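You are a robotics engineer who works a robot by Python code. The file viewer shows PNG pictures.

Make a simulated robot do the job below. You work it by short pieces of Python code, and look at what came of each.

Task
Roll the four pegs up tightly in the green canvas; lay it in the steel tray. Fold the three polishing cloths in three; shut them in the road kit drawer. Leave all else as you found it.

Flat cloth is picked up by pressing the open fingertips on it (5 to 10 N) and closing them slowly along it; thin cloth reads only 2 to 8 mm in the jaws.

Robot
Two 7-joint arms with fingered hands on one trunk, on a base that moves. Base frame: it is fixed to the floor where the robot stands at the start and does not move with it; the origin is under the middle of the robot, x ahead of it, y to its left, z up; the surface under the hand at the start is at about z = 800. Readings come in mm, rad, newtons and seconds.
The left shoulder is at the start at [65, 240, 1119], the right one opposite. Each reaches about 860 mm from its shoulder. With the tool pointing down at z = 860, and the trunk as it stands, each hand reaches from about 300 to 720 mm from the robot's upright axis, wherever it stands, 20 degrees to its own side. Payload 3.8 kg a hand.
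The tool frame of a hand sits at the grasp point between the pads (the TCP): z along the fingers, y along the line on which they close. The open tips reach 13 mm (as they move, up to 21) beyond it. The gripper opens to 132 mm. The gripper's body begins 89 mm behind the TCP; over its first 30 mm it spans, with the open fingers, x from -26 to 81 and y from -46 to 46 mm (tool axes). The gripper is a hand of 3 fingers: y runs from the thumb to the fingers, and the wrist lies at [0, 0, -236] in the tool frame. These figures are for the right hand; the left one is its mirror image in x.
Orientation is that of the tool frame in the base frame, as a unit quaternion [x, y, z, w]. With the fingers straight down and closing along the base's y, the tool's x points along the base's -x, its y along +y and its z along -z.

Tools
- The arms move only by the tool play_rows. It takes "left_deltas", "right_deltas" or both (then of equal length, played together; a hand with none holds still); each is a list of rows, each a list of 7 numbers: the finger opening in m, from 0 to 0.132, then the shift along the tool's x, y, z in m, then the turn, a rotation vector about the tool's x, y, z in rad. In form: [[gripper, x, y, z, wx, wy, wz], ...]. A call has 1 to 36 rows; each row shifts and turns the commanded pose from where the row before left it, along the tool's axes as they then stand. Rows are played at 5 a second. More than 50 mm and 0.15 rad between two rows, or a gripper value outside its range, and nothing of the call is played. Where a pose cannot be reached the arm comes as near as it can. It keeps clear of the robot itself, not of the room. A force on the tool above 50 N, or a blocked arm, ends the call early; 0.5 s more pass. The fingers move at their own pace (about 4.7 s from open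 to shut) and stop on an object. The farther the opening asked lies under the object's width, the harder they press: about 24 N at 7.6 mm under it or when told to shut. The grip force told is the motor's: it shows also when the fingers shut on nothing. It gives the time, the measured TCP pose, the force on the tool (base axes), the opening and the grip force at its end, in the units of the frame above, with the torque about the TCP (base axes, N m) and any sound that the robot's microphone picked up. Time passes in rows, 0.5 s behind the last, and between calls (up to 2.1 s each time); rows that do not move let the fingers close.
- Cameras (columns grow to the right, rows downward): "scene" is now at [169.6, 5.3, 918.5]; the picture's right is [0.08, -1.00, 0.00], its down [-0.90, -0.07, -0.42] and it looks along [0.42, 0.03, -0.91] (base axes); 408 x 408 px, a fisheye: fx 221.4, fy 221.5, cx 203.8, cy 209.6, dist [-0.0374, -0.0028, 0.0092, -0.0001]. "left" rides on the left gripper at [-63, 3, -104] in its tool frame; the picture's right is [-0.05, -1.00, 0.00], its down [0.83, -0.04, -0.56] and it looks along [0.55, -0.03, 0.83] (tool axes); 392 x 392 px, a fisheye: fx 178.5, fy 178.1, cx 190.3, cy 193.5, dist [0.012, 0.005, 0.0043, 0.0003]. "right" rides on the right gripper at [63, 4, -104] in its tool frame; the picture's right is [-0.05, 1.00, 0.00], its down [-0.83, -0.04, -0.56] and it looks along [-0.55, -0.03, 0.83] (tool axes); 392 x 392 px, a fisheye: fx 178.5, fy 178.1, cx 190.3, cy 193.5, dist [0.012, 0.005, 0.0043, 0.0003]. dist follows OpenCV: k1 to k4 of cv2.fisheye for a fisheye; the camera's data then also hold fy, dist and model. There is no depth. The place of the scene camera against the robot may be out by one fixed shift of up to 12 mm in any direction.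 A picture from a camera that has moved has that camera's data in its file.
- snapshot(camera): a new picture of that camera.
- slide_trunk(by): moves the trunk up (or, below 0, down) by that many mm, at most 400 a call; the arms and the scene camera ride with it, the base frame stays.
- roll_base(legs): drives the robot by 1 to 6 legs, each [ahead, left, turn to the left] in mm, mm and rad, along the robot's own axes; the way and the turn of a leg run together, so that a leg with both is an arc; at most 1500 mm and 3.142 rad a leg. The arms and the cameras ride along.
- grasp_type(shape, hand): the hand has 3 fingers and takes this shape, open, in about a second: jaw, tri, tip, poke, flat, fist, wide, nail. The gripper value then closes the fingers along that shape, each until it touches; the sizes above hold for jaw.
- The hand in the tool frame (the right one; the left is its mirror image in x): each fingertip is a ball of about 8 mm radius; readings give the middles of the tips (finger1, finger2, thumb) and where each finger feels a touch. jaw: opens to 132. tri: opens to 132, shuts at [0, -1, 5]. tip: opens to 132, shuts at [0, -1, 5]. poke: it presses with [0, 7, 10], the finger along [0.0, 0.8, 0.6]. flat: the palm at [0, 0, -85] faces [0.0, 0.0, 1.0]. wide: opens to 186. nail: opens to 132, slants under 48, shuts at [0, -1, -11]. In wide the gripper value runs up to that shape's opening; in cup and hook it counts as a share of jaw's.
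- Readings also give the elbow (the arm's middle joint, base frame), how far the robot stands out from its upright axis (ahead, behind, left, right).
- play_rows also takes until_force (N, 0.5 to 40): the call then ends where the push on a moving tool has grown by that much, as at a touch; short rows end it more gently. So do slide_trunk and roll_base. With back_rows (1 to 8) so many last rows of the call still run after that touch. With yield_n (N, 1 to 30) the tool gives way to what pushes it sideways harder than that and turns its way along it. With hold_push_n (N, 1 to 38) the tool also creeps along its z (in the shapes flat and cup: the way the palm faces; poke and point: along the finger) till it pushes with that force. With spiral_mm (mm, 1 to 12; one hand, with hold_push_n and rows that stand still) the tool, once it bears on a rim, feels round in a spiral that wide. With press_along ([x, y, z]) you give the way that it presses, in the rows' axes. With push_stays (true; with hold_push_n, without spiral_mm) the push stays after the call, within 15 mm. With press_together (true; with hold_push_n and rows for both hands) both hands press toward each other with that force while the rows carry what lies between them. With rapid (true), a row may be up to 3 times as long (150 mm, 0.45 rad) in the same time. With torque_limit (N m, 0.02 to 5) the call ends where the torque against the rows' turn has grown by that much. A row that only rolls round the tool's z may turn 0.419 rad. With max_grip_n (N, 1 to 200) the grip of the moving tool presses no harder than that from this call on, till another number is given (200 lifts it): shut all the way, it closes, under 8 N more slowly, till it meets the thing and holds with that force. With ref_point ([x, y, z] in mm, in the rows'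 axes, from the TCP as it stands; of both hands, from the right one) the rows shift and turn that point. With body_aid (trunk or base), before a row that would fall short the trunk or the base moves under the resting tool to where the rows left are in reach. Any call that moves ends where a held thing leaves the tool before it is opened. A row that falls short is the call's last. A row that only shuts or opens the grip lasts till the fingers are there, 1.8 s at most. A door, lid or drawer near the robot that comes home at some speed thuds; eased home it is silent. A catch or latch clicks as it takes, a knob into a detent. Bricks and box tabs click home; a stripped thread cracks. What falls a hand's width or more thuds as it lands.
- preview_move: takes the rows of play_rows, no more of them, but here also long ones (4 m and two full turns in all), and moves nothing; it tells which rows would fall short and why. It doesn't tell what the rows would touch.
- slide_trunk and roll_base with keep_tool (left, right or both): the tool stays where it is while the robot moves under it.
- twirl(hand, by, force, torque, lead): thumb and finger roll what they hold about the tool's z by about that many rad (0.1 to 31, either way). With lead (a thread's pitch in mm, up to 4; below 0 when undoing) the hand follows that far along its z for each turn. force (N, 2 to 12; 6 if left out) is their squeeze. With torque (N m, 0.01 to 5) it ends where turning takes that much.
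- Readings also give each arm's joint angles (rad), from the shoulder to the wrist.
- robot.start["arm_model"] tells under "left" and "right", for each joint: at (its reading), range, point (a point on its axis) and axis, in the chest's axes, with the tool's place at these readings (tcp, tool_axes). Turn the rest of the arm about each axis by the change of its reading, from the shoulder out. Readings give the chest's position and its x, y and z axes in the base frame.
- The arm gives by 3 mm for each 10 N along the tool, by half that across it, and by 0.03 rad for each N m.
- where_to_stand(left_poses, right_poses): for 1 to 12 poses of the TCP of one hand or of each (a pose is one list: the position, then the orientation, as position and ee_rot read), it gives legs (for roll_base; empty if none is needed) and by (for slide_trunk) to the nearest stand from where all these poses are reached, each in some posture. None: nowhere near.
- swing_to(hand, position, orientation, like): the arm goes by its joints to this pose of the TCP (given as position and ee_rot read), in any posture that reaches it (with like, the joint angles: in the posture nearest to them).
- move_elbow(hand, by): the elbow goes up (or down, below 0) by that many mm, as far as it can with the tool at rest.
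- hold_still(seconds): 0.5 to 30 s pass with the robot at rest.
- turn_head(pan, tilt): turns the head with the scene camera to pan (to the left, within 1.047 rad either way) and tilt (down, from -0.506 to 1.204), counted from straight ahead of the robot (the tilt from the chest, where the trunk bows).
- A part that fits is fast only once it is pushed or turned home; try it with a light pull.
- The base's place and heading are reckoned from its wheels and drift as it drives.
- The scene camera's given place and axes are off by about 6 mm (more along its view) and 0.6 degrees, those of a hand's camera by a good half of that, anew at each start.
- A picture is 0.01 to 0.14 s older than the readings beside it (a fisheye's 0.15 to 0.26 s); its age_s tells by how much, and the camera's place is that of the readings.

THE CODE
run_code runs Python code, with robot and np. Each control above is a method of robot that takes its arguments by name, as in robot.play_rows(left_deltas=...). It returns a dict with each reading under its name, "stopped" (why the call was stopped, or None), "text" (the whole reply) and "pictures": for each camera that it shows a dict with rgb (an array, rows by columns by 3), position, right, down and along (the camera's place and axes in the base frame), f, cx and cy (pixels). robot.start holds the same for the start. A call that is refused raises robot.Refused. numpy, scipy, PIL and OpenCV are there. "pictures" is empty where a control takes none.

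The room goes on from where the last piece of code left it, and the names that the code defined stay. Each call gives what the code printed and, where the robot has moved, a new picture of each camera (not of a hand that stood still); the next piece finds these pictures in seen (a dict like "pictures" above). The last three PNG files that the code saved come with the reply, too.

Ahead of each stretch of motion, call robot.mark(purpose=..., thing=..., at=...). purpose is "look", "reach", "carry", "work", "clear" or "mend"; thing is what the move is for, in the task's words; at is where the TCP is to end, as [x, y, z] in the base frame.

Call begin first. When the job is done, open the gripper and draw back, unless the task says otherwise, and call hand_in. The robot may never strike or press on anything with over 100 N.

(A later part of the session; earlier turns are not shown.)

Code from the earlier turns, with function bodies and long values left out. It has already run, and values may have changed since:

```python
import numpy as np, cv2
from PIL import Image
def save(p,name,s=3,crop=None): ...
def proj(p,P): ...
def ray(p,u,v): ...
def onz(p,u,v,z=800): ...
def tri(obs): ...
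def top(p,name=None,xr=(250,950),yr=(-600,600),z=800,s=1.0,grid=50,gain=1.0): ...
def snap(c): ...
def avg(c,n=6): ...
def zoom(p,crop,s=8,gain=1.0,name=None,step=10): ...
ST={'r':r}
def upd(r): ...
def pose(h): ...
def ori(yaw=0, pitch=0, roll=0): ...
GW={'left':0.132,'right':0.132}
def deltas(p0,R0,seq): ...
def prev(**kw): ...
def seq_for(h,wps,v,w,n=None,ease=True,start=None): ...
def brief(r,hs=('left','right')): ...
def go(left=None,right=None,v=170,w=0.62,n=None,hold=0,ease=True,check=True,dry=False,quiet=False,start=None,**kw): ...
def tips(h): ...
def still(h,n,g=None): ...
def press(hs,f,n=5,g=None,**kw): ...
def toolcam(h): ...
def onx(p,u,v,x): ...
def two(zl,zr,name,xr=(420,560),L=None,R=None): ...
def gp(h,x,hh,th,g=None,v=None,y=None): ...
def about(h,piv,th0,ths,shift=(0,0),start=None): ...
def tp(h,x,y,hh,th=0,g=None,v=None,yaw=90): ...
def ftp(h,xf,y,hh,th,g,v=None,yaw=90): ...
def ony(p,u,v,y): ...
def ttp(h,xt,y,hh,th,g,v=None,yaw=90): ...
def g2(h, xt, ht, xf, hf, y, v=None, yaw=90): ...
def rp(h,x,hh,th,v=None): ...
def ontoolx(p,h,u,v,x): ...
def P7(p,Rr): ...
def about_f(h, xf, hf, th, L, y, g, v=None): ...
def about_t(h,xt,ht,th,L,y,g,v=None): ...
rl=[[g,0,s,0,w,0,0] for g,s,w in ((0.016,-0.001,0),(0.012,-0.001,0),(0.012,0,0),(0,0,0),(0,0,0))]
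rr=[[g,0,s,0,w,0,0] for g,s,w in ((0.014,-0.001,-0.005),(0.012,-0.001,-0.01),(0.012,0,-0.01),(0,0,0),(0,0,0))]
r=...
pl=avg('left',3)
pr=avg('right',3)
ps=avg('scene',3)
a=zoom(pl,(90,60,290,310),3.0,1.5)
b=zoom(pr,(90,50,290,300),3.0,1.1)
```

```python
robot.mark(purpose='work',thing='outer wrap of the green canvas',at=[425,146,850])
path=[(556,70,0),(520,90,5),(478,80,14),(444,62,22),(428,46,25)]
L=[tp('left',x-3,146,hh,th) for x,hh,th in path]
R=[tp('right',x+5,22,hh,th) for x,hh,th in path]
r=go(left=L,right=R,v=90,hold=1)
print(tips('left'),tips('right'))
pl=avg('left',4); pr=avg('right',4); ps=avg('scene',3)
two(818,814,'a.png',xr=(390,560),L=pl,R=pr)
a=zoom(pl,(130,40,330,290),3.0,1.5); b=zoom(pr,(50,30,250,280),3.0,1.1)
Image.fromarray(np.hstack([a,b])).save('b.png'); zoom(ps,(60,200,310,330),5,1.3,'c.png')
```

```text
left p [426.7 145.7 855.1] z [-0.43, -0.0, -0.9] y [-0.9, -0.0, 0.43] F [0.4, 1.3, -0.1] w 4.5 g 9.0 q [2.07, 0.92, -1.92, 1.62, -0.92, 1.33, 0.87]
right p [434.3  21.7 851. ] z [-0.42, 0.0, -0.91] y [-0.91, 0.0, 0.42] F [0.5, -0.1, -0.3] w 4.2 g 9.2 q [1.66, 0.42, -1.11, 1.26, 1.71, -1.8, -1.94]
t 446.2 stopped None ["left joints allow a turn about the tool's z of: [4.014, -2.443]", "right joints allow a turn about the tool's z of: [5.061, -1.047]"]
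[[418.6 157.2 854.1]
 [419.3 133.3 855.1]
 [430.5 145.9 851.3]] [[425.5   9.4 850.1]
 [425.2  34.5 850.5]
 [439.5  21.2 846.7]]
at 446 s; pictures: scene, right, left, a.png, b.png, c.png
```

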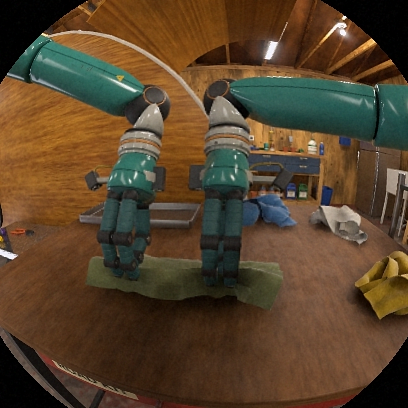

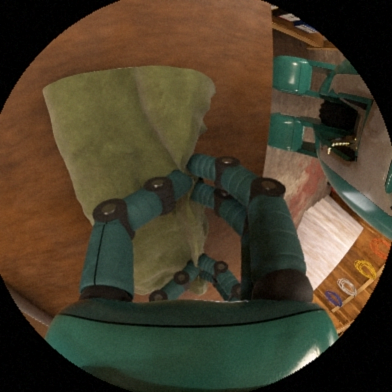

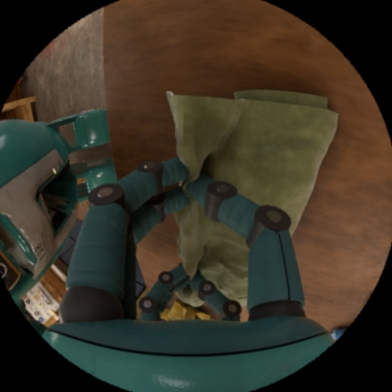

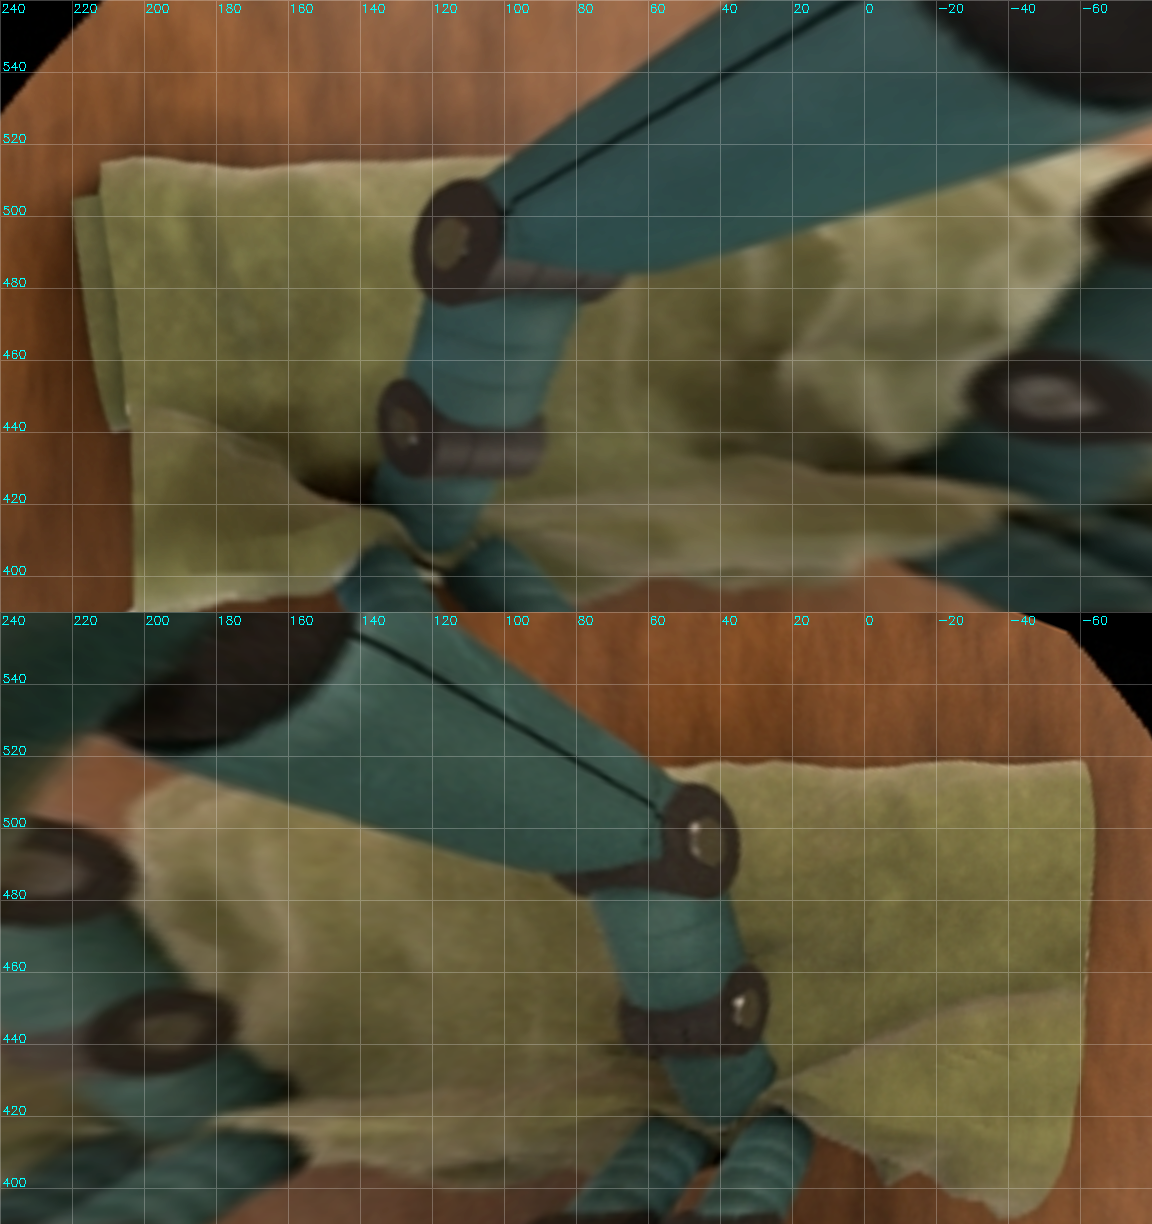

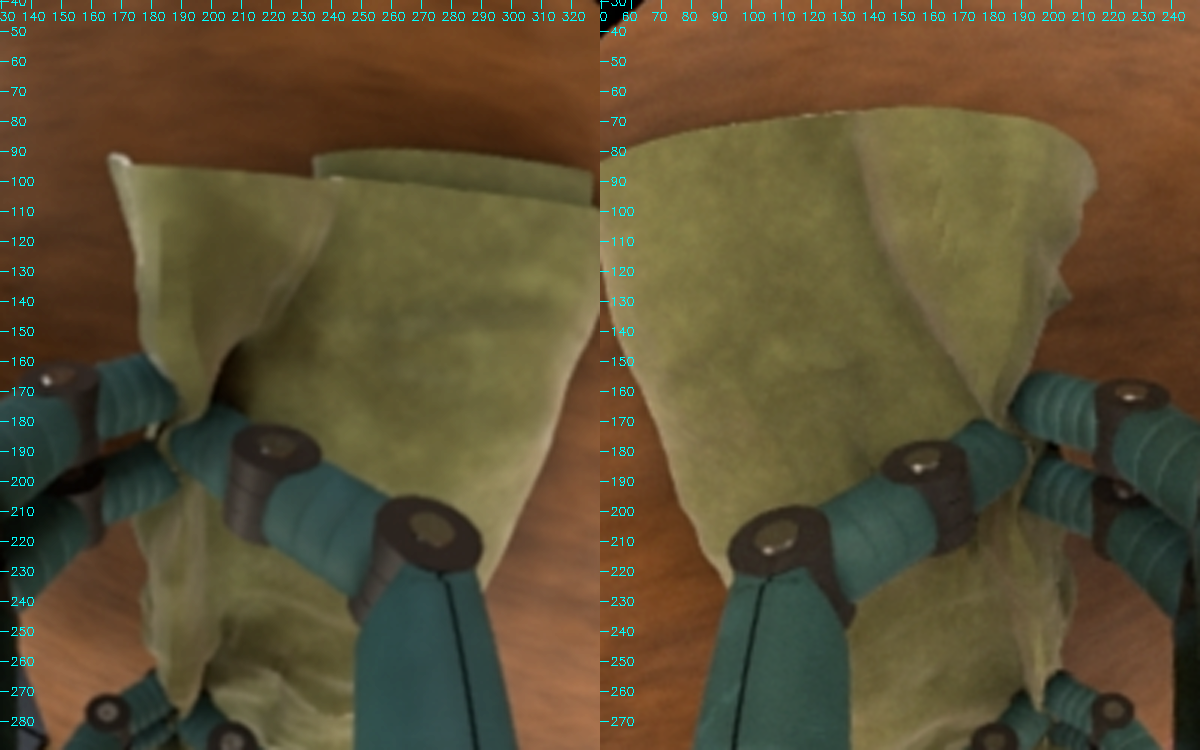

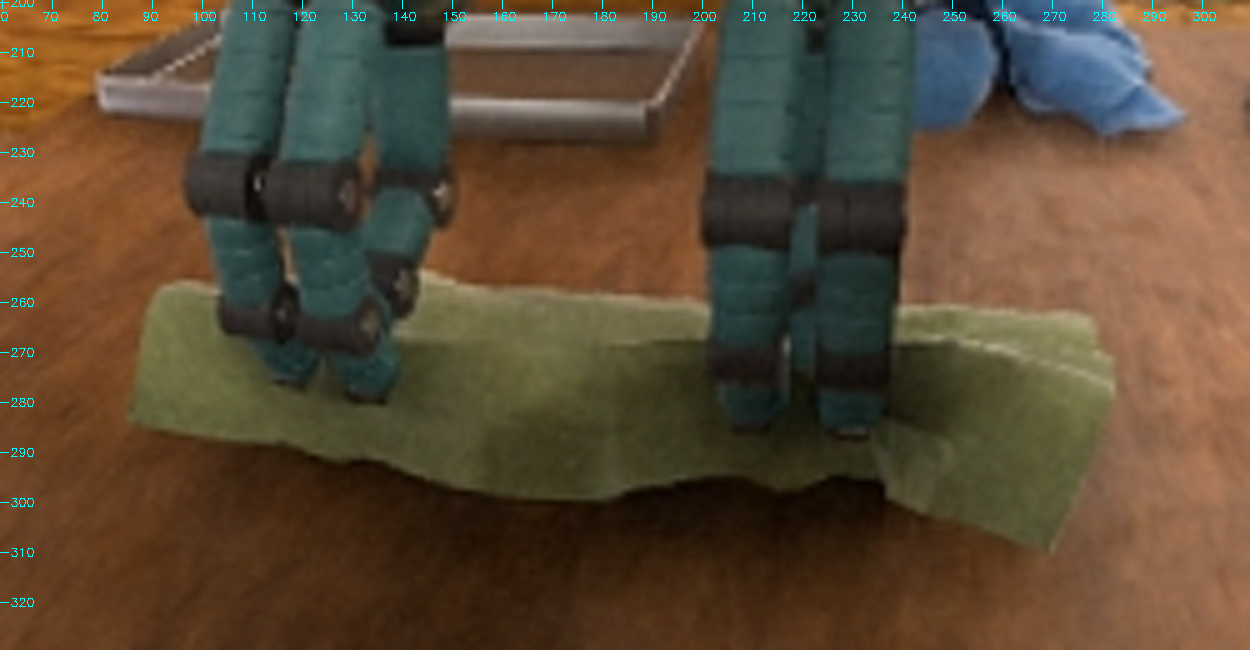

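```python
robot.mark(purpose='work',thing='outer wrap of the green canvas',at=[419,146,830])
r=go(left=[tp('left',420,146,32,25),tp('left',417,146,20,25)],right=[tp('right',429,22,32,25),tp('right',427,22,20,25)],v=35,hold=1)
pl=avg('left',4); pr=avg('right',4)
two(818,814,'a.png',xr=(380,540),L=pl,R=pr)
robot.mark(purpose='clear',thing='green canvas',at=[440,146,875])
r=go(left=[tp('left',417,146,21,25,16,8),tp('left',417,146,26,24,24,20),tp('left',424,146,55,14,44,50),tp('left',470,150,72,0,70,70)],
     right=[tp('right',427,22,21,25,16,8),tp('right',427,22,26,24,24,20),tp('right',434,18,55,14,44,50),tp('right',478,-20,72,0,70,70)],hold=1)
pl=avg('left',4); pr=avg('right',4); ps=avg('scene',3)
two(818,814,'b.png',xr=(370,540),L=pl,R=pr); zoom(ps,(60,220,310,340),5,1.3,'c.png')
```

```text
left p [419.  145.8 830.2] z [-0.42, -0.0, -0.91] y [-0.91, -0.0, 0.42] F [0.7, 1.2, 0.0] w 4.5 g 9.1 q [2.03, 0.91, -1.93, 1.65, -0.96, 1.27, 0.89]
right p [429.6  21.9 825.4] z [-0.42, -0.0, -0.91] y [-0.91, -0.01, 0.42] F [0.2, 0.1, -0.3] w 4.2 g 8.9 q [1.62, 0.41, -1.13, 1.26, 1.67, -1.76, -1.96]
t 447.9 stopped None ["left joints allow a turn about the tool's z of: [4.014, -2.443]", "right joints allow a turn about the tool's z of: [5.061, -1.047]"]
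left p [469.9 150.5 881.3] z [-0.01, -0.0, -1.0] y [-1.0, 0.0, 0.01] F [-0.2, 0.2, -0.1] w 69.4 g 0.1 q [2.24, 1.04, -1.98, 1.89, -1.27, 1.06, 1.13]
right p [477.2 -19.4 878.4] z [-0.0, 0.0, -1.0] y [-1.0, 0.0, 0.0] F [-0.3, 0.0, -0.1] w 69.2 g 0.1 q [1.7, 0.65, -1.14, 1.66, 1.45, -1.66, -1.79]
t 450.7 stopped None ["left joints allow a turn about the tool's z of: [4.189, -2.094]", "right joints allow a turn about the tool's z of: [4.887, -1.222]"]
at 451 s; pictures: scene, right, left, a.png, b.png, c.png
```

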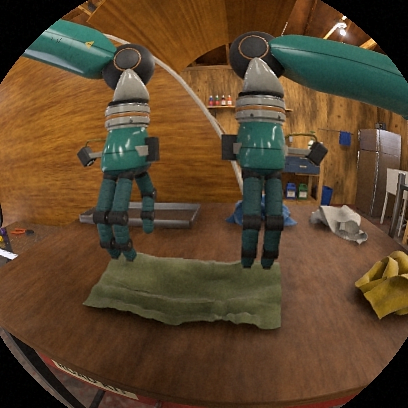

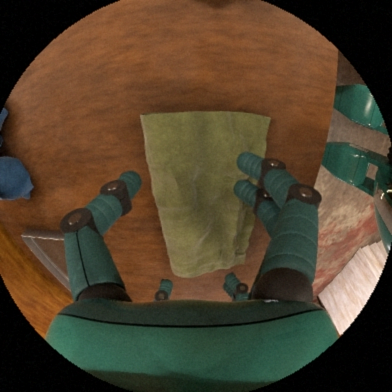

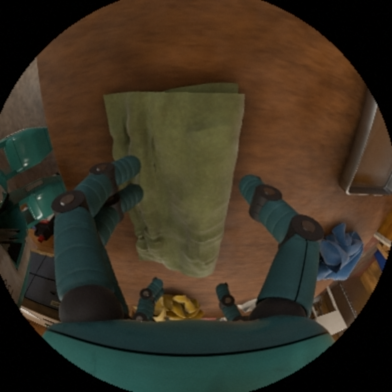

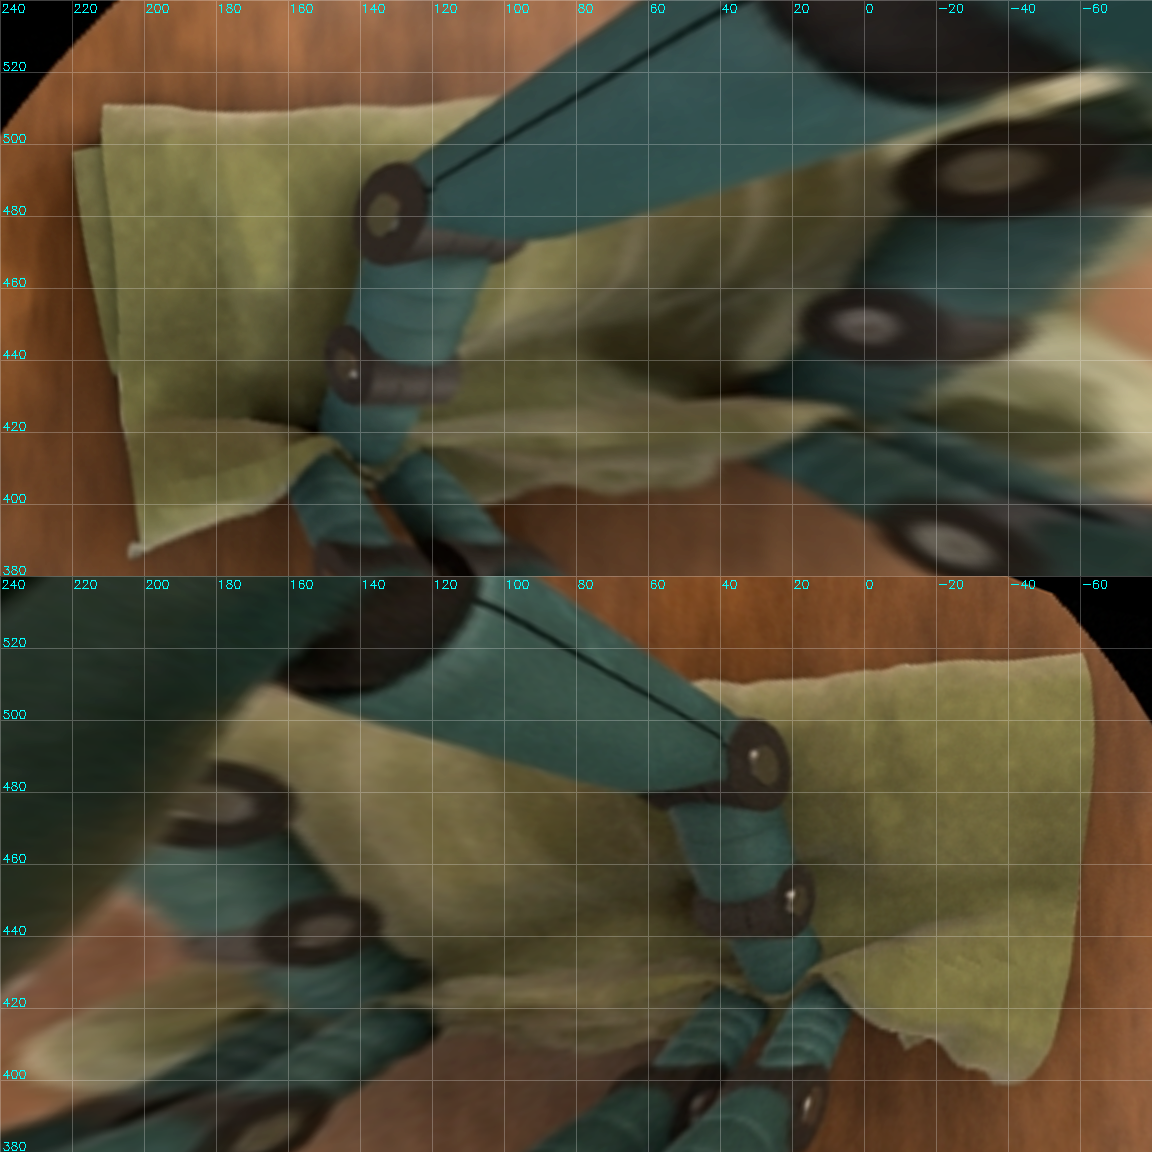

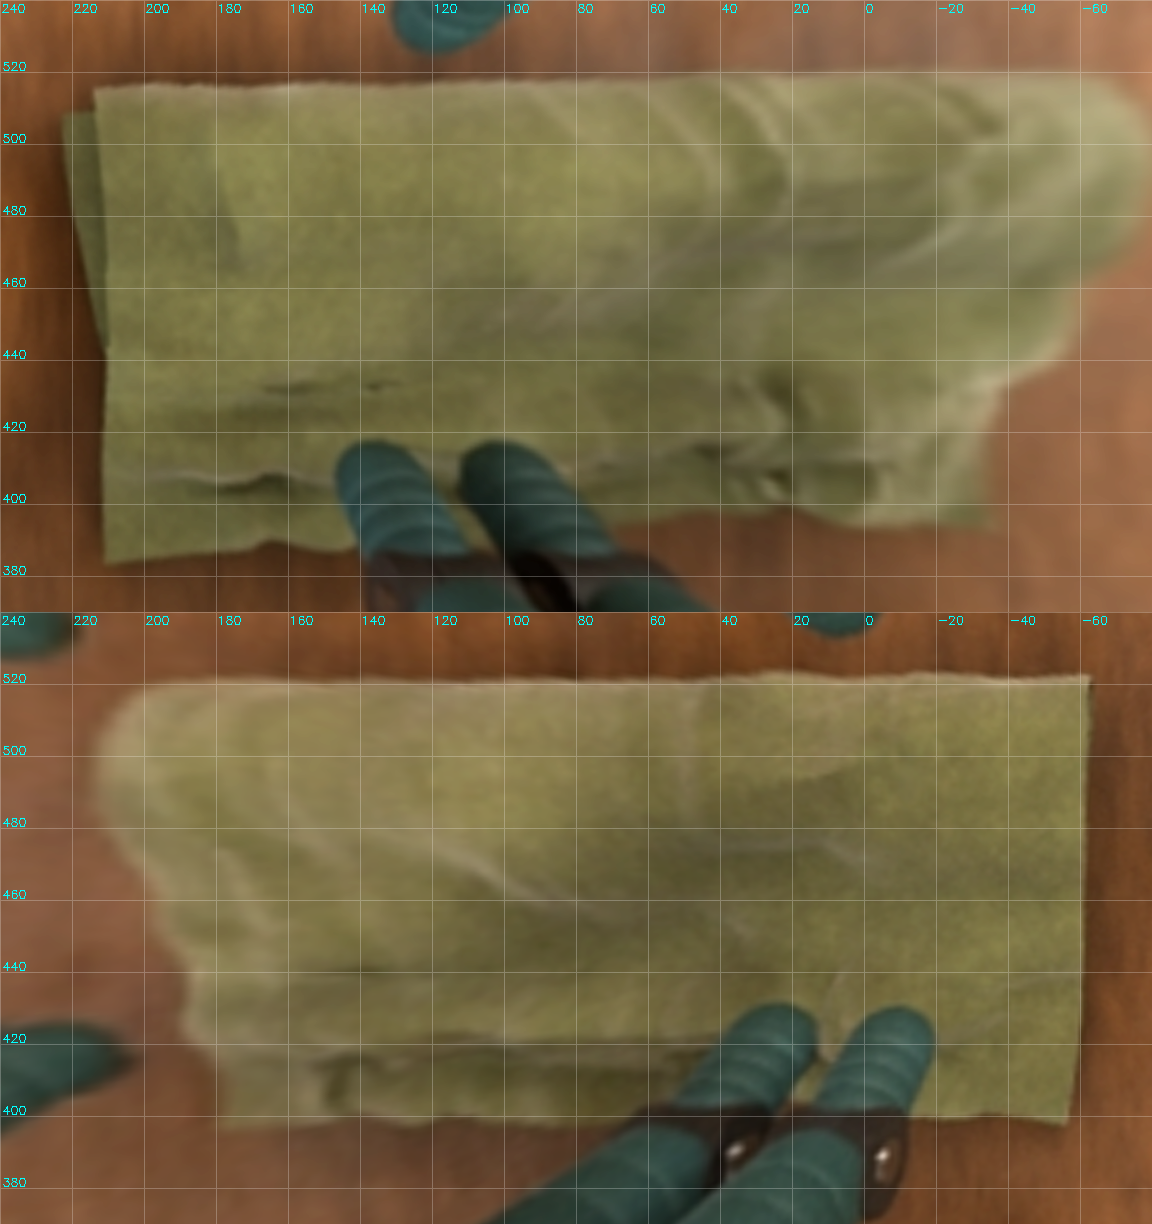

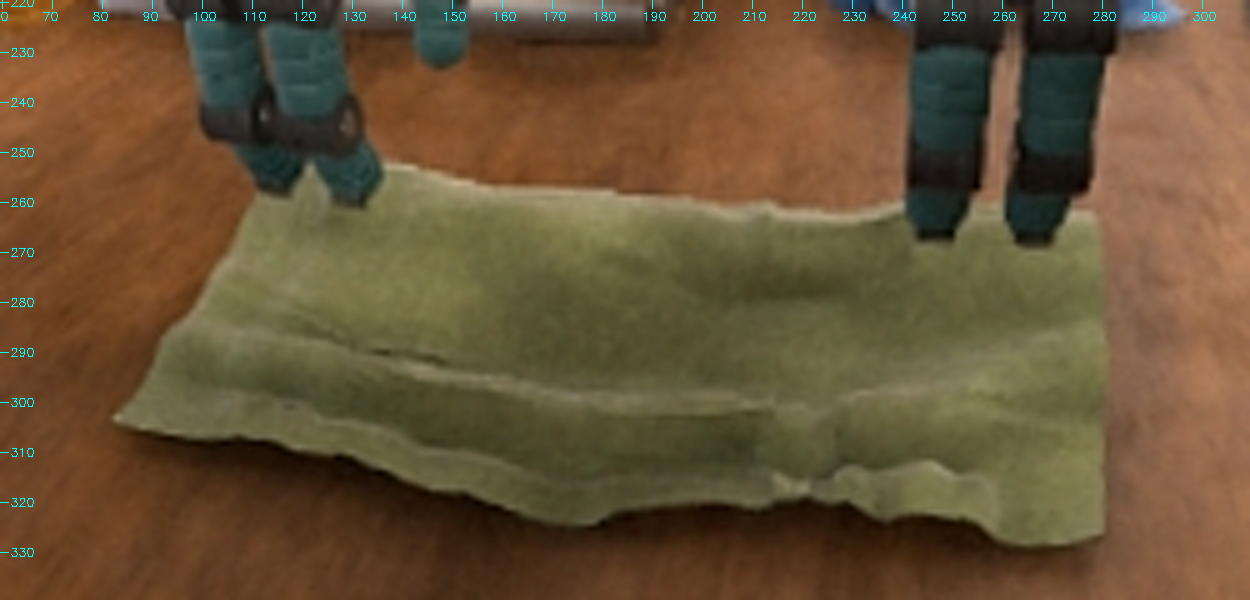

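```python
robot.mark(purpose='look',thing='right end of the rolled canvas',at=[488,-88,832])
r=go(right=[([484,-62,866],ori(90,0,22),72),([488,-90,832],ori(90,0,46),72)],hold=1)
pr=avg('right',8)
print(pr['position'],pr['along'])
im=zoom(pr,(110,130,270,260),7,2.2); Image.fromarray(im).save('a.png')
Image.fromarray(np.rot90(np.clip(cv2.resize(np.ascontiguousarray(pr['rgb'][130:260,110:270]),None,fx=7,fy=7,interpolation=cv2.INTER_CUBIC).astype(float)/255,0,1)**0.55*255,2).astype(np.uint8)).save('b.png')
```

```text
right p [488.6 -90.9 832.4] z [0.01, 0.72, -0.7] y [-1.0, 0.0, -0.01] F [-0.4, -0.6, -0.5] w 71.1 g 0.1 q [1.06, 1.03, -0.76, 1.76, 1.78, -1.03, -2.47]
t 452.9 stopped None ["right joints allow a turn about the tool's z of: [6.109, -0.524]"]
[ 485.  -209.4  858.1] [ 0.   1.  -0.2]
at 453 s; pictures: scene, right, a.png, b.png
```

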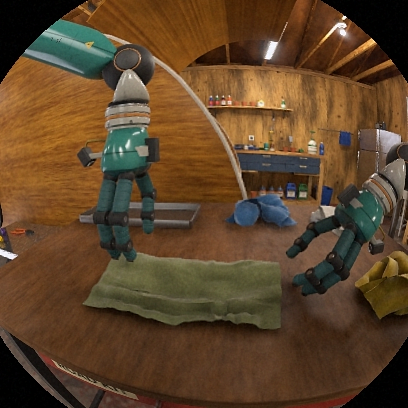

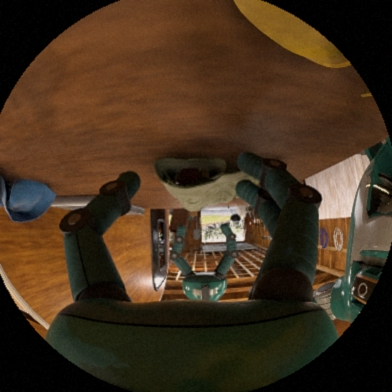

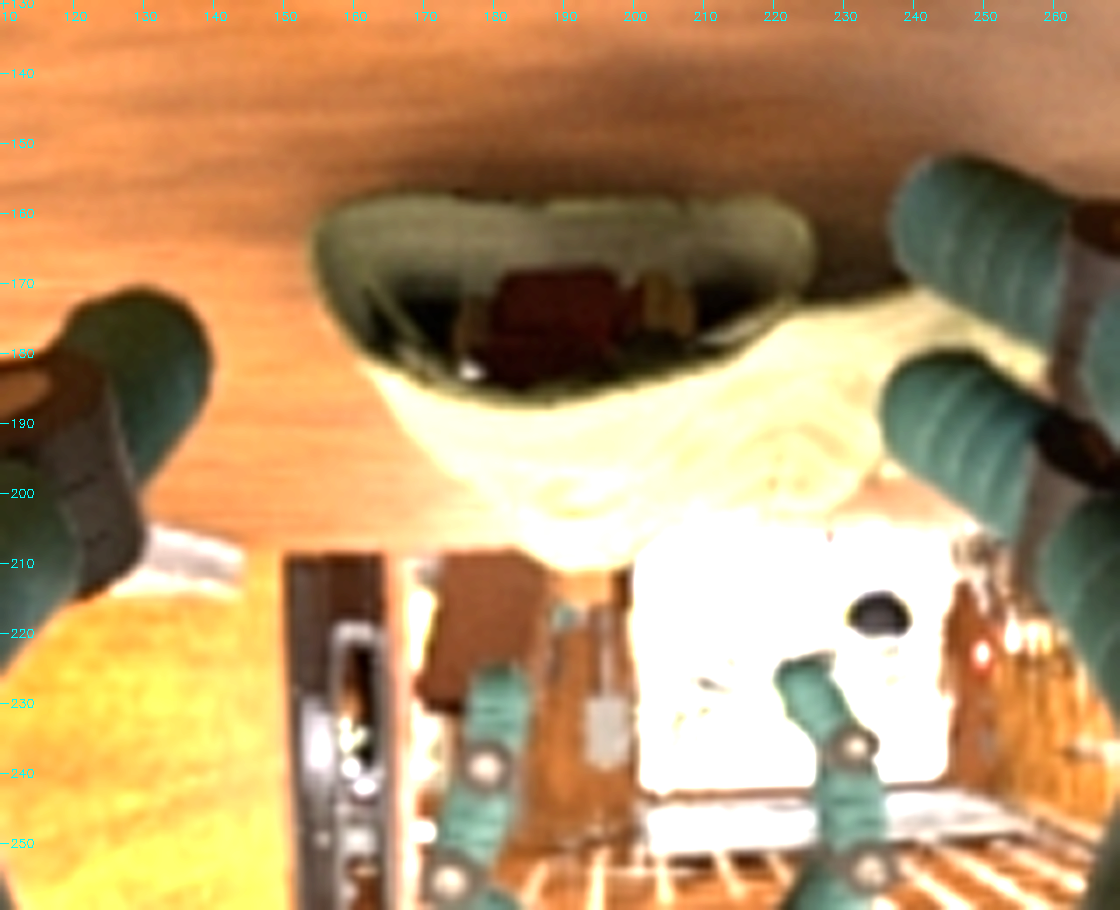

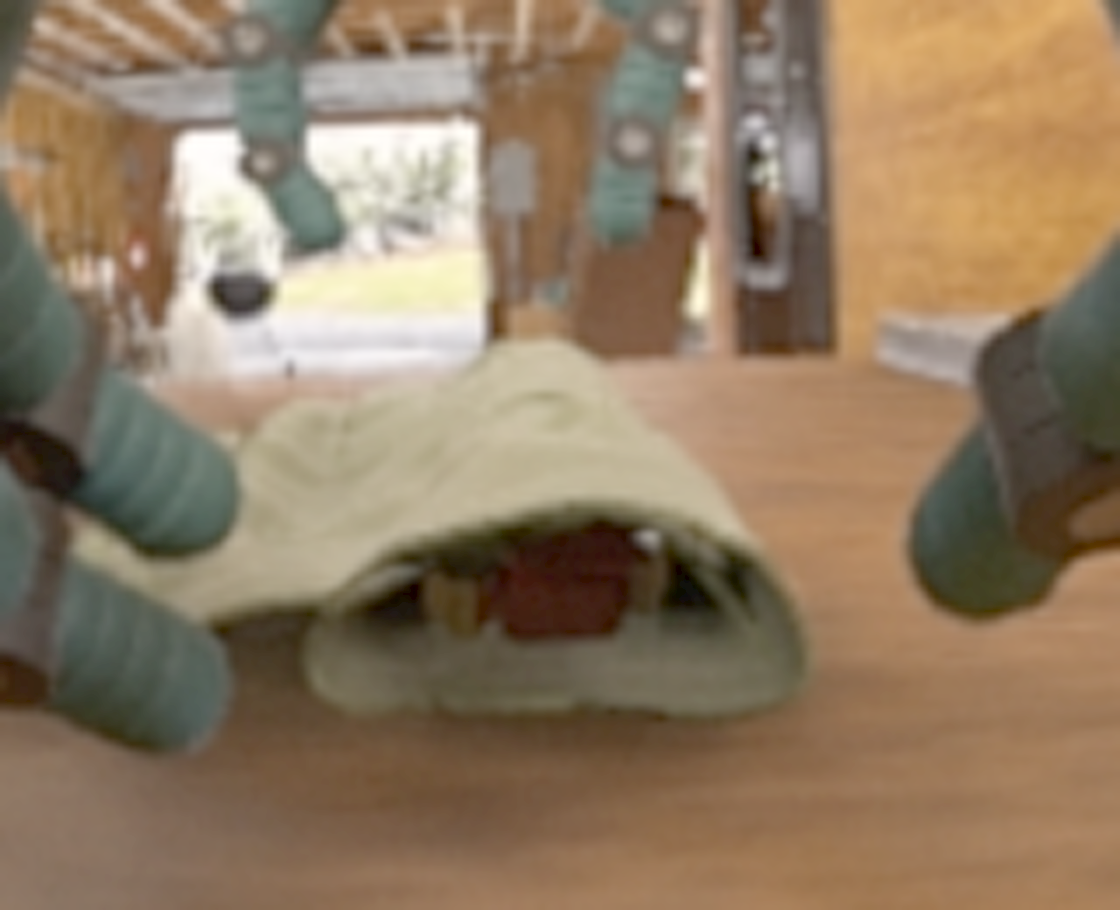

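```python
for nm,u,v in [('canvas edge',190,158),('B head',189,167.7),('A tip',204,168.8),('C tip',176,171)]: print(nm,np.round(onz(pr,u,v,803),1))
for nm,u,v in [('far bend',153,165),('near bend',226,165),('top',186,187)]: print(nm,np.round(ony(pr,u,v,-60),1))
for nm,u,v in [('B l',180,172),('B r',198,172),('A r',208.5,173),('C l',173.5,176),('D top',186,185)]: print(nm,np.round(ony(pr,u,v,-15),1))
print(ST['r']['text'])
```

```text
canvas edge [489.  -71.7 803. ]
B head [491.  -46.7 803. ]
A tip [476.4 -41.4 803. ]
C tip [504.5 -38.2 803. ]
far bend [523.  -60.  803.1]
near bend [457.5 -60.  806.2]
top [493.6 -60.  824.9]
B l [502.6 -15.  797. ]
B r [482.1 -15.  797.9]
A r [470.2 -15.  799.6]
C l [510.1 -15.  801.4]
D top [496.1 -15.  812.6]
time_s: 452.9
left_position: [469.7, 150.4, 881.3]
left_ee_rot: [-0.706, 0.708, 0.002, -0.003]
left_force: [0.0, 0.3, 0.0]
left_moment: [-0.04, 0.0, 0.0]
left_width: 69.4
left_grip_force: 0.2
left_shape: jaw
left_fingertips: [[-12.0, 41.9, 5.2], [12.3, 41.9, 3.9], [0.0, -43.7, 3.9]]
left_joint angles: [2.238, 1.042, -1.983, 1.894, -1.274, 1.063, 1.134]
left_elbow: [335.1, 378.0, 1256.0]
right_position: [488.6, -90.9, 832.4]
right_ee_rot: [-0.651, 0.651, 0.274, 0.278]
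right_force: [-0.4, -0.6, -0.5]
right_moment: [0.19, -0.11, -0.01]
right_width: 71.1
right_grip_force: 0.1
right_shape: jaw
right_fingertips: [[12.7, 43.7, 5.0], [-12.4, 43.7, 5.4], [0.1, -44.8, 3.7]]
right_joint angles: [1.059, 1.03, -0.757, 1.758, 1.784, -1.031, -2.471]
right_elbow: [265.9, -461.9, 1000.1]
right joints allow a turn about the tool's z of: [6.109, -0.524]
trunk travel left (down, up): [-421.0, 61.0]
robot x, y, heading: [-0.7, 0.2, -0.001]
stands out: [560.0, 280.0, 450.0, 540.0]
chest position: [24.8, -0.2, 1124.5]
chest axes: [[0.9359, 0.0, -0.3522], [0.0, 1.0, 0.0], [0.3522, 0.0, 0.9359]]
head pan, tilt: [0.152, 0.3]
at 453 s; pictures: none, as the robot has not moved
```

```python
robot.mark(purpose='reach',thing='right end of the rolled canvas',at=[488,-45,816])
r=go(right=[([488,-66,846],ori(90,0,22),77),([488.5,-46,836],ori(90,-1,2),77,90),([488.5,-45,818.5],ori(90,-1.3,0),77,45)],quiet=True)
r=press(('right',),3.5,4)
print(tips('right'))
pr=avg('right',4); zoom(pr,(90,90,290,280),5,1.2,'a.png')
```

```text
right p [488.3 -44.  816.1] z [0.02, 0.0, -1.0] y [-1.0, -0.0, -0.02] F [0.2, 0.3, 4.0] w 76.2 g 0.1 q [1.58, 0.68, -1.18, 1.66, 1.34, -1.57, -1.86]
t 456.4 stopped None ['left_mean force: [-0.05, 0.28, 0.1]', 'right_mean force: [0.19, -0.32, 1.76]', "right joints allow a turn about the tool's z of: [5.061, -1.047]"]
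[[442.  -56.9 810.3]
 [441.9 -32.8 810.5]
 [535.9 -43.8 813.1]]
at 456 s; pictures: scene, right, a.png
```

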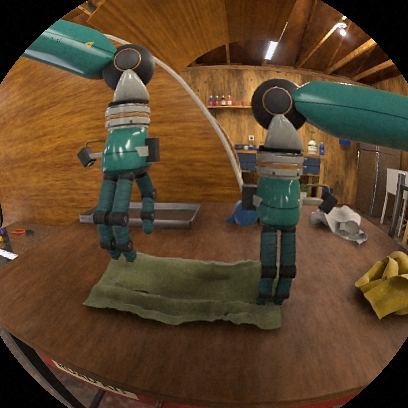

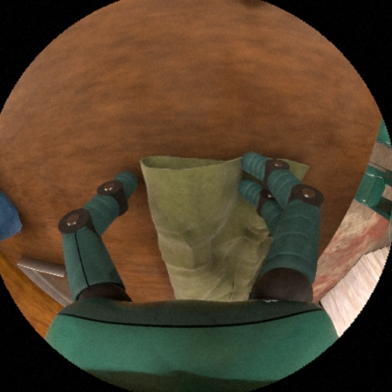

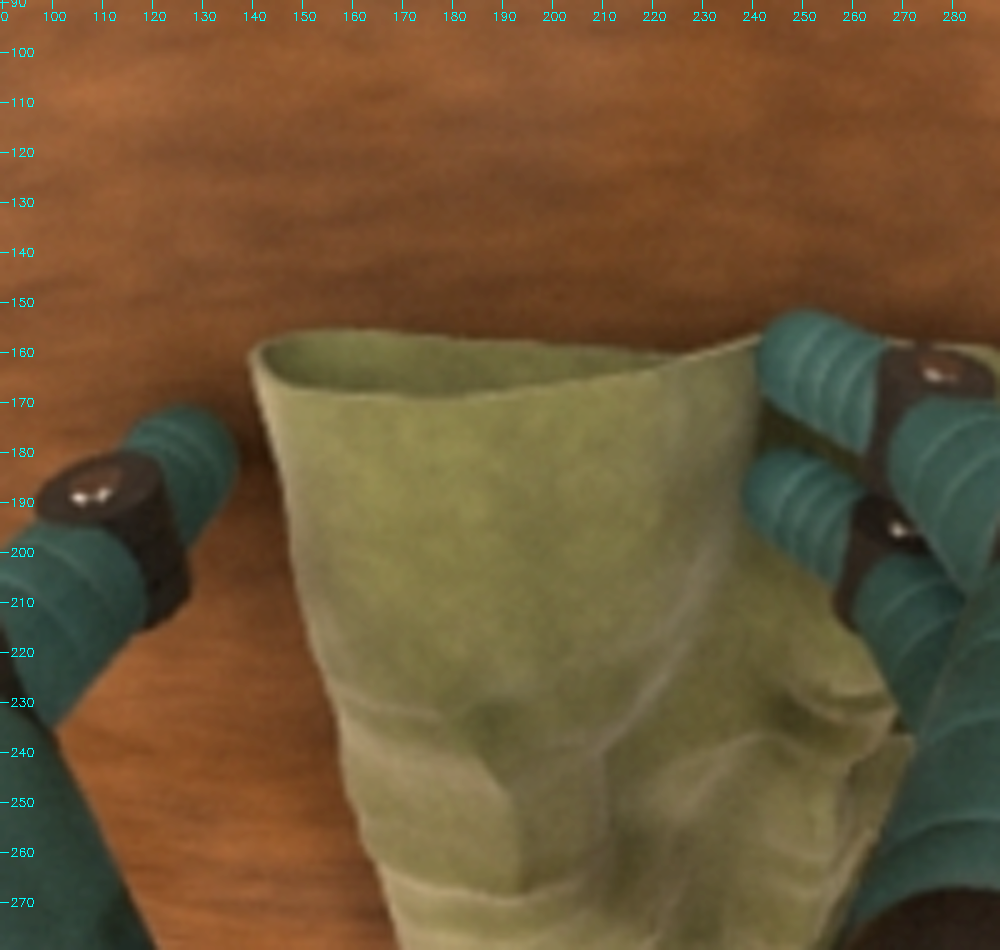

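```python
robot.mark(purpose='work',thing='right end of the rolled canvas',at=[485,-45,815])
rr=[[g,0,s,0,w,0,0] for g,s,w in ((0.072,0,-0.02),(0.067,0,-0.015),(0.062,0,0),(0.057,0,0),(0.052,0.0005,0),(0.047,0.0005,0),(0.042,0.0005,0),(0.037,0.0005,0),(0.032,0.0005,0),(0.027,0.0005,0),(0.022,0,0),(0.017,0,0),(0.012,0,0),(0,0,0),(0,0,0))]
r=upd(robot.play_rows(right_deltas=rr,hold_push_n=3.5,max_grip_n=16)); brief(r,('right',)); GW['right']=0
print(tips('right'))
pr=avg('right',4); zoom(pr,(110,110,270,260),6,1.3,'a.png'); ps=avg('scene',3); zoom(ps,(60,220,310,340),5,1.3,'c.png')
```

```text
right p [485.5 -43.7 816.7] z [-0.01, 0.0, -1.0] y [-1.0, -0.0, 0.01] F [0.1, -0.3, 2.6] w 0.0 g 15.6 q [1.58, 0.67, -1.17, 1.64, 1.36, -1.58, -1.87]
t 465.4 stopped None ['left_mean force: [0.0, 0.35, 0.1]', 'right_mean force: [-0.56, -0.8, 5.22]', "right joints allow a turn about the tool's z of: [5.061, -1.047]"]
[[482.2 -55.9 812. ]
 [477.6 -32.  810.8]
 [494.2 -43.4 813.1]]
at 465 s; pictures: scene, right, a.png, c.png
```

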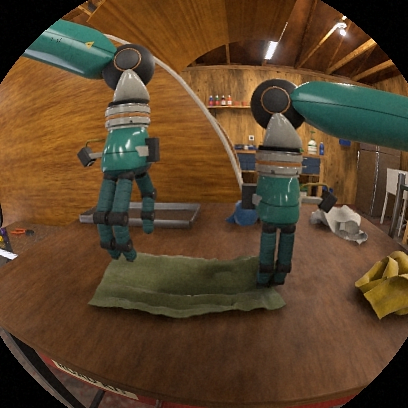

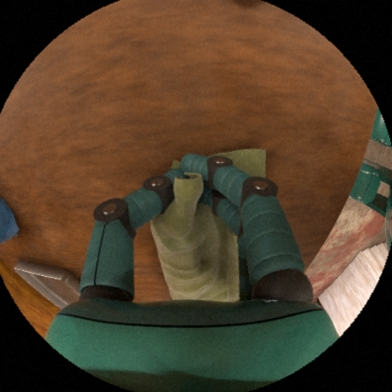

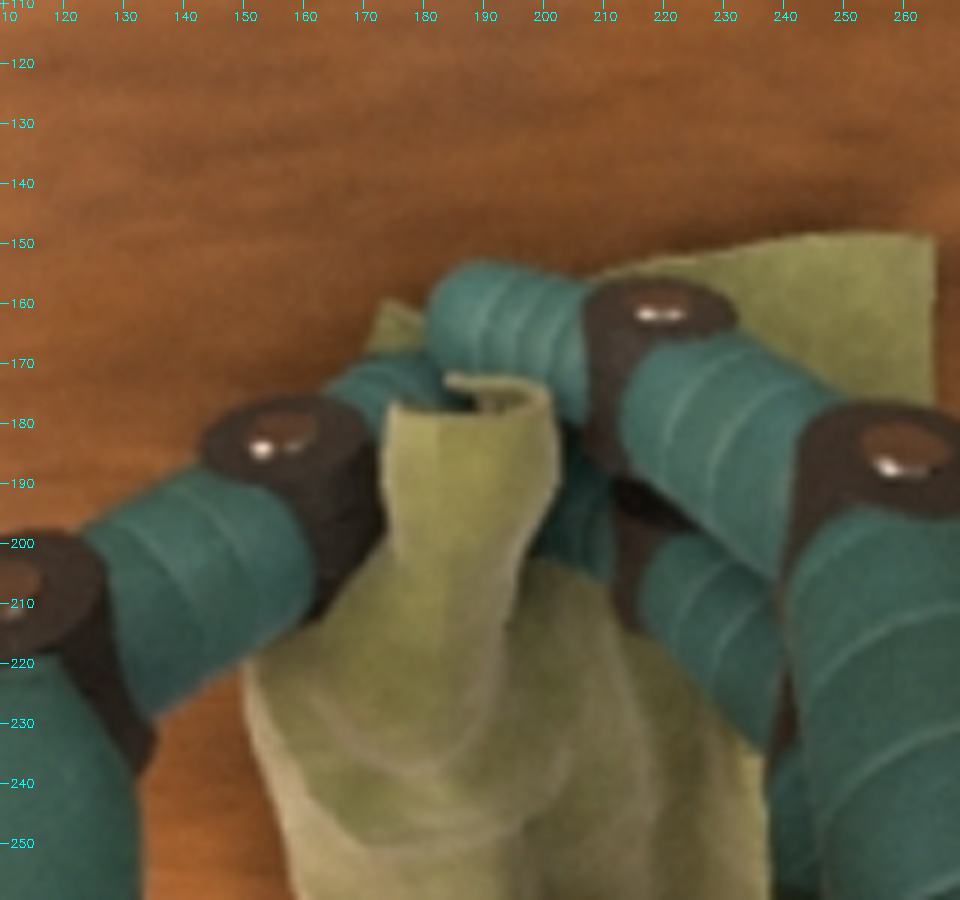

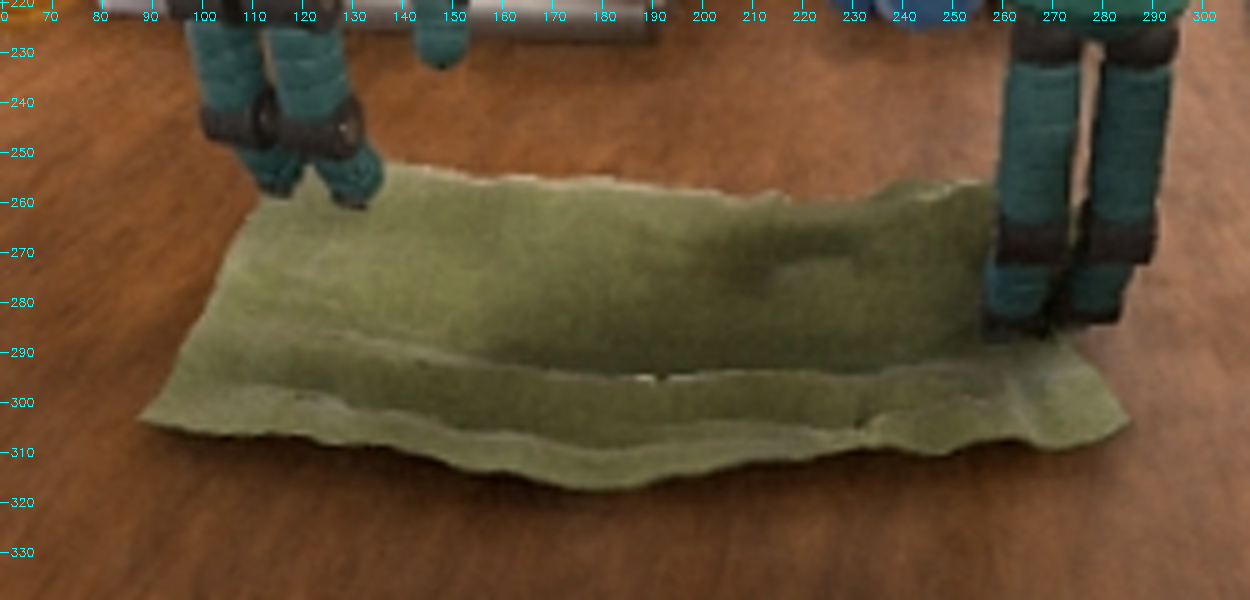

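```python
robot.mark(purpose='work',thing='right end of the rolled canvas',at=[487,-36,850])
r=go(right=[([486,-43,826],ori(90,0.5,0),None),([487,-38,848],ori(90,0,0),None)],v=25,hold=3)
print(tips('right'))
pr=avg('right',4); zoom(pr,(110,110,290,300),5,1.3,'a.png'); ps=avg('scene',3); zoom(ps,(60,220,310,340),5,1.3,'c.png'); pl=avg('left',4); zoom(pl,(100,150,280,320),5,1.6,'b.png')
```

```text
right p [486.6 -39.1 846.3] z [-0.0, -0.0, -1.0] y [-1.0, -0.0, 0.0] F [0.3, 0.0, -1.3] w 0.0 g 16.1 q [1.62, 0.68, -1.14, 1.65, 1.4, -1.63, -1.85]
t 467.9 stopped None ['left_mean force: [-0.02, 0.36, 0.11]', 'right_mean force: [0.16, -0.2, -1.63]', "right joints allow a turn about the tool's z of: [4.887, -1.047]"]
[[483.9 -51.3 841.7]
 [478.8 -27.4 840.3]
 [493.5 -39.2 842.2]]
at 468 s; pictures: scene, right, a.png, c.png, b.png
```

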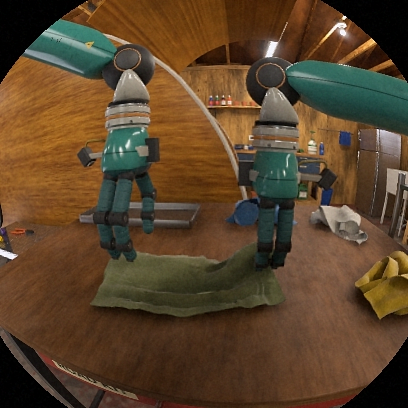

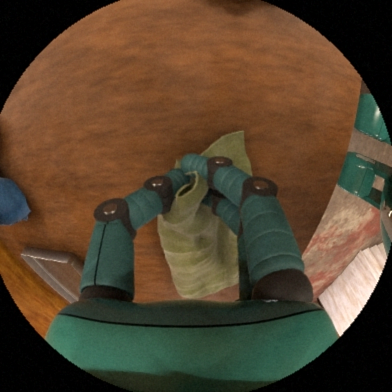

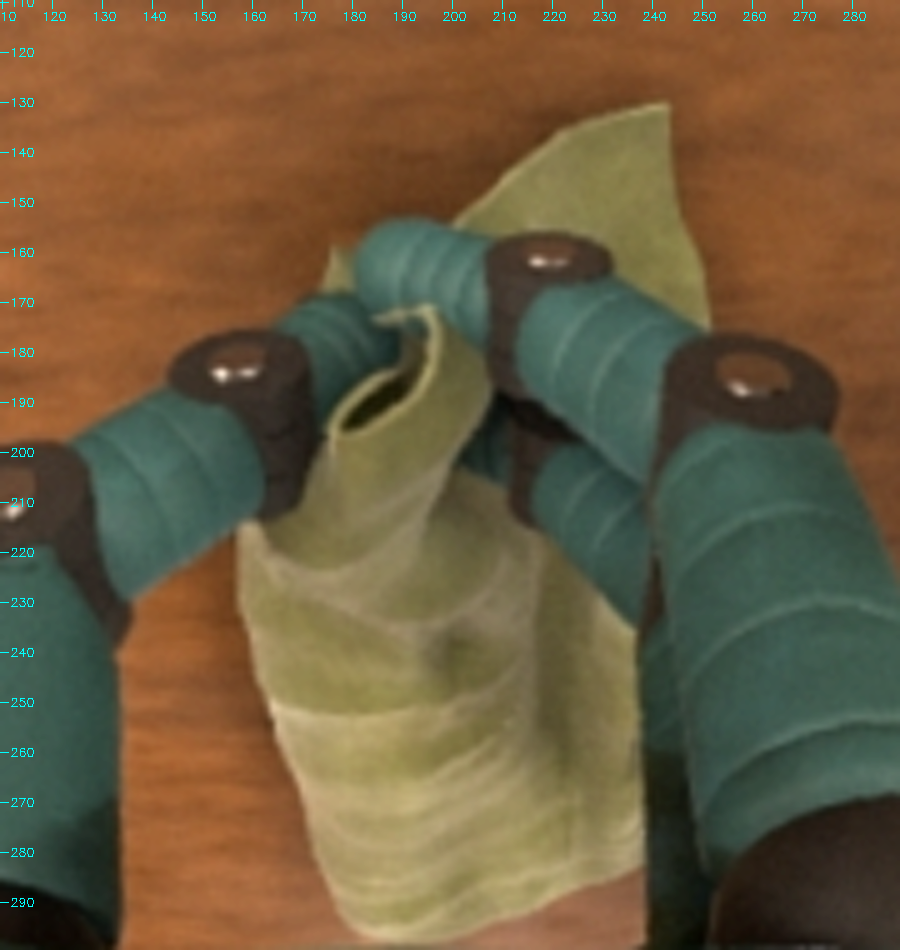

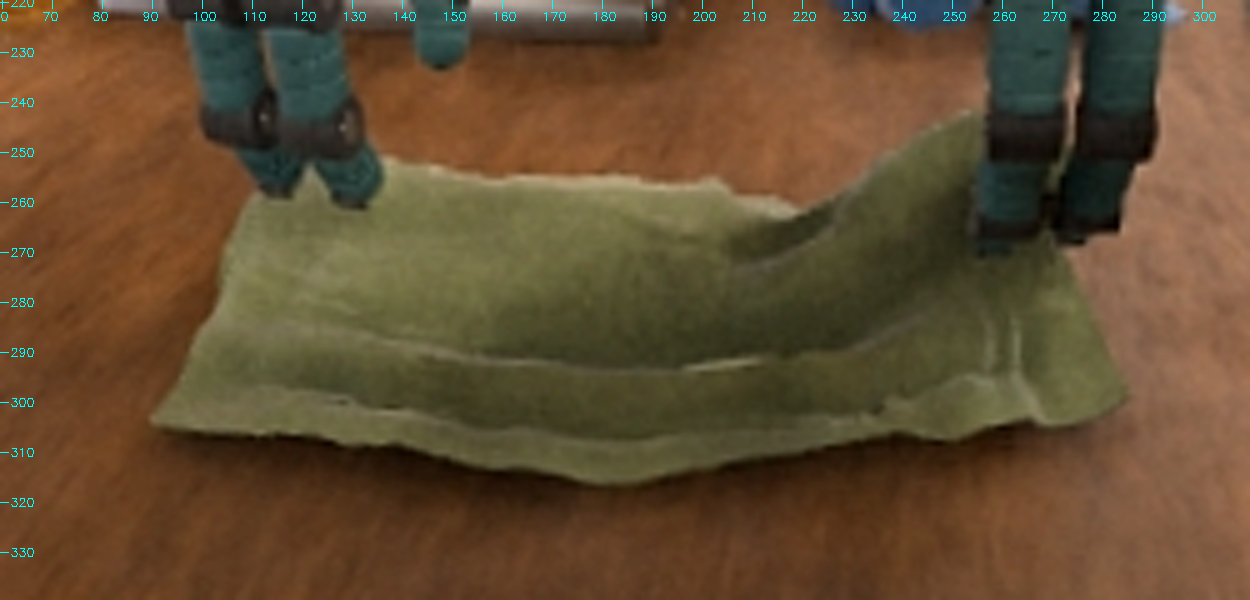

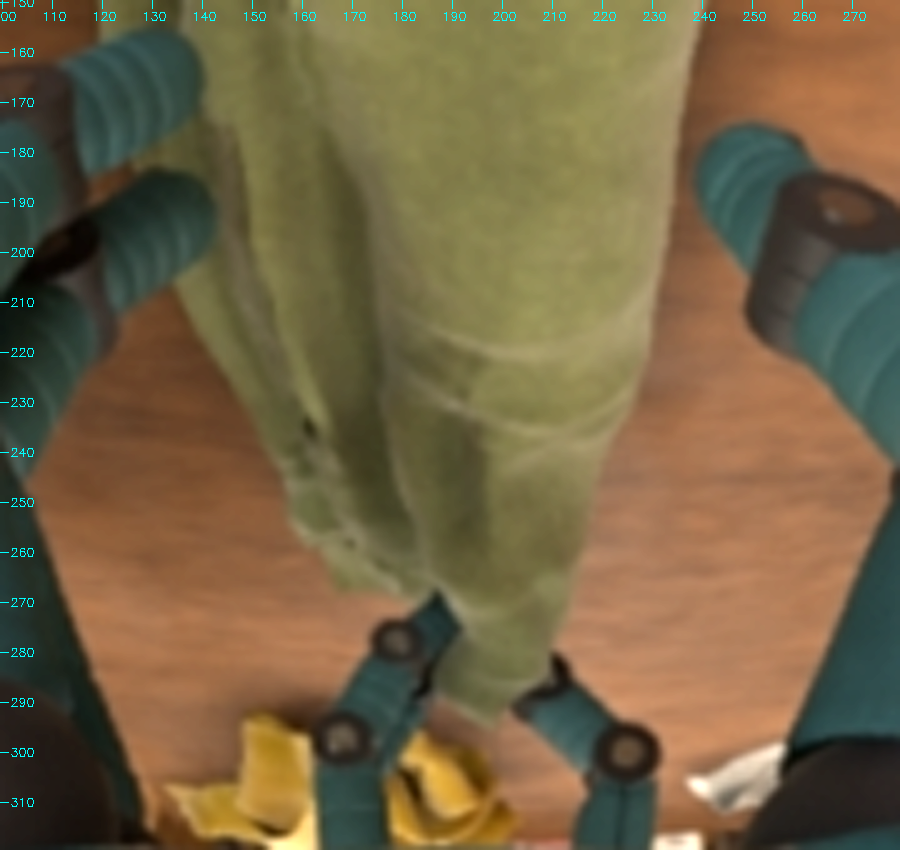

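```python
robot.mark(purpose='reach',thing='middle of the rolled canvas',at=[486,96,862])
r=go(right=[([487,-35,862],ori(90,0,3),None),([487,-32,878],ori(90,0,7),None)],left=[tp('left',480,118,68,0,74),tp('left',487,96,60,0,76)],v=28,hold=3)
print(tips('right'))
pr=avg('right',4); zoom(pr,(110,110,290,300),5,1.3,'a.png'); ps=avg('scene',3); zoom(ps,(60,200,310,340),5,1.3,'c.png'); pl=avg('left',4); save(pl,'b.png',2.4)
```

```text
left p [487.4  96.1 870. ] z [0.0, 0.0, -1.0] y [-1.0, 0.0, -0.0] F [-0.1, 0.1, 0.0] w 76.2 g 0.1 q [2.21, 0.87, -1.94, 1.76, -1.26, 1.06, 1.18]
right p [487.4 -31.8 877.9] z [-0.0, 0.12, -0.99] y [-1.0, 0.0, 0.0] F [0.1, 0.0, -2.7] w 0.0 g 16.2 q [1.61, 0.73, -1.06, 1.7, 1.45, -1.59, -1.86]
t 471.3 stopped None ['left_mean force: [-0.06, 0.19, 0.01]', 'right_mean force: [-0.04, -0.13, -2.16]', "left joints allow a turn about the tool's z of: [4.189, -2.269]", "right joints allow a turn about the tool's z of: [4.887, -1.047]"]
[[484.7 -43.4 871.9]
 [479.6 -19.5 873.3]
 [494.3 -31.4 873.8]]
at 472 s; pictures: scene, right, left, a.png, c.png, b.png
```

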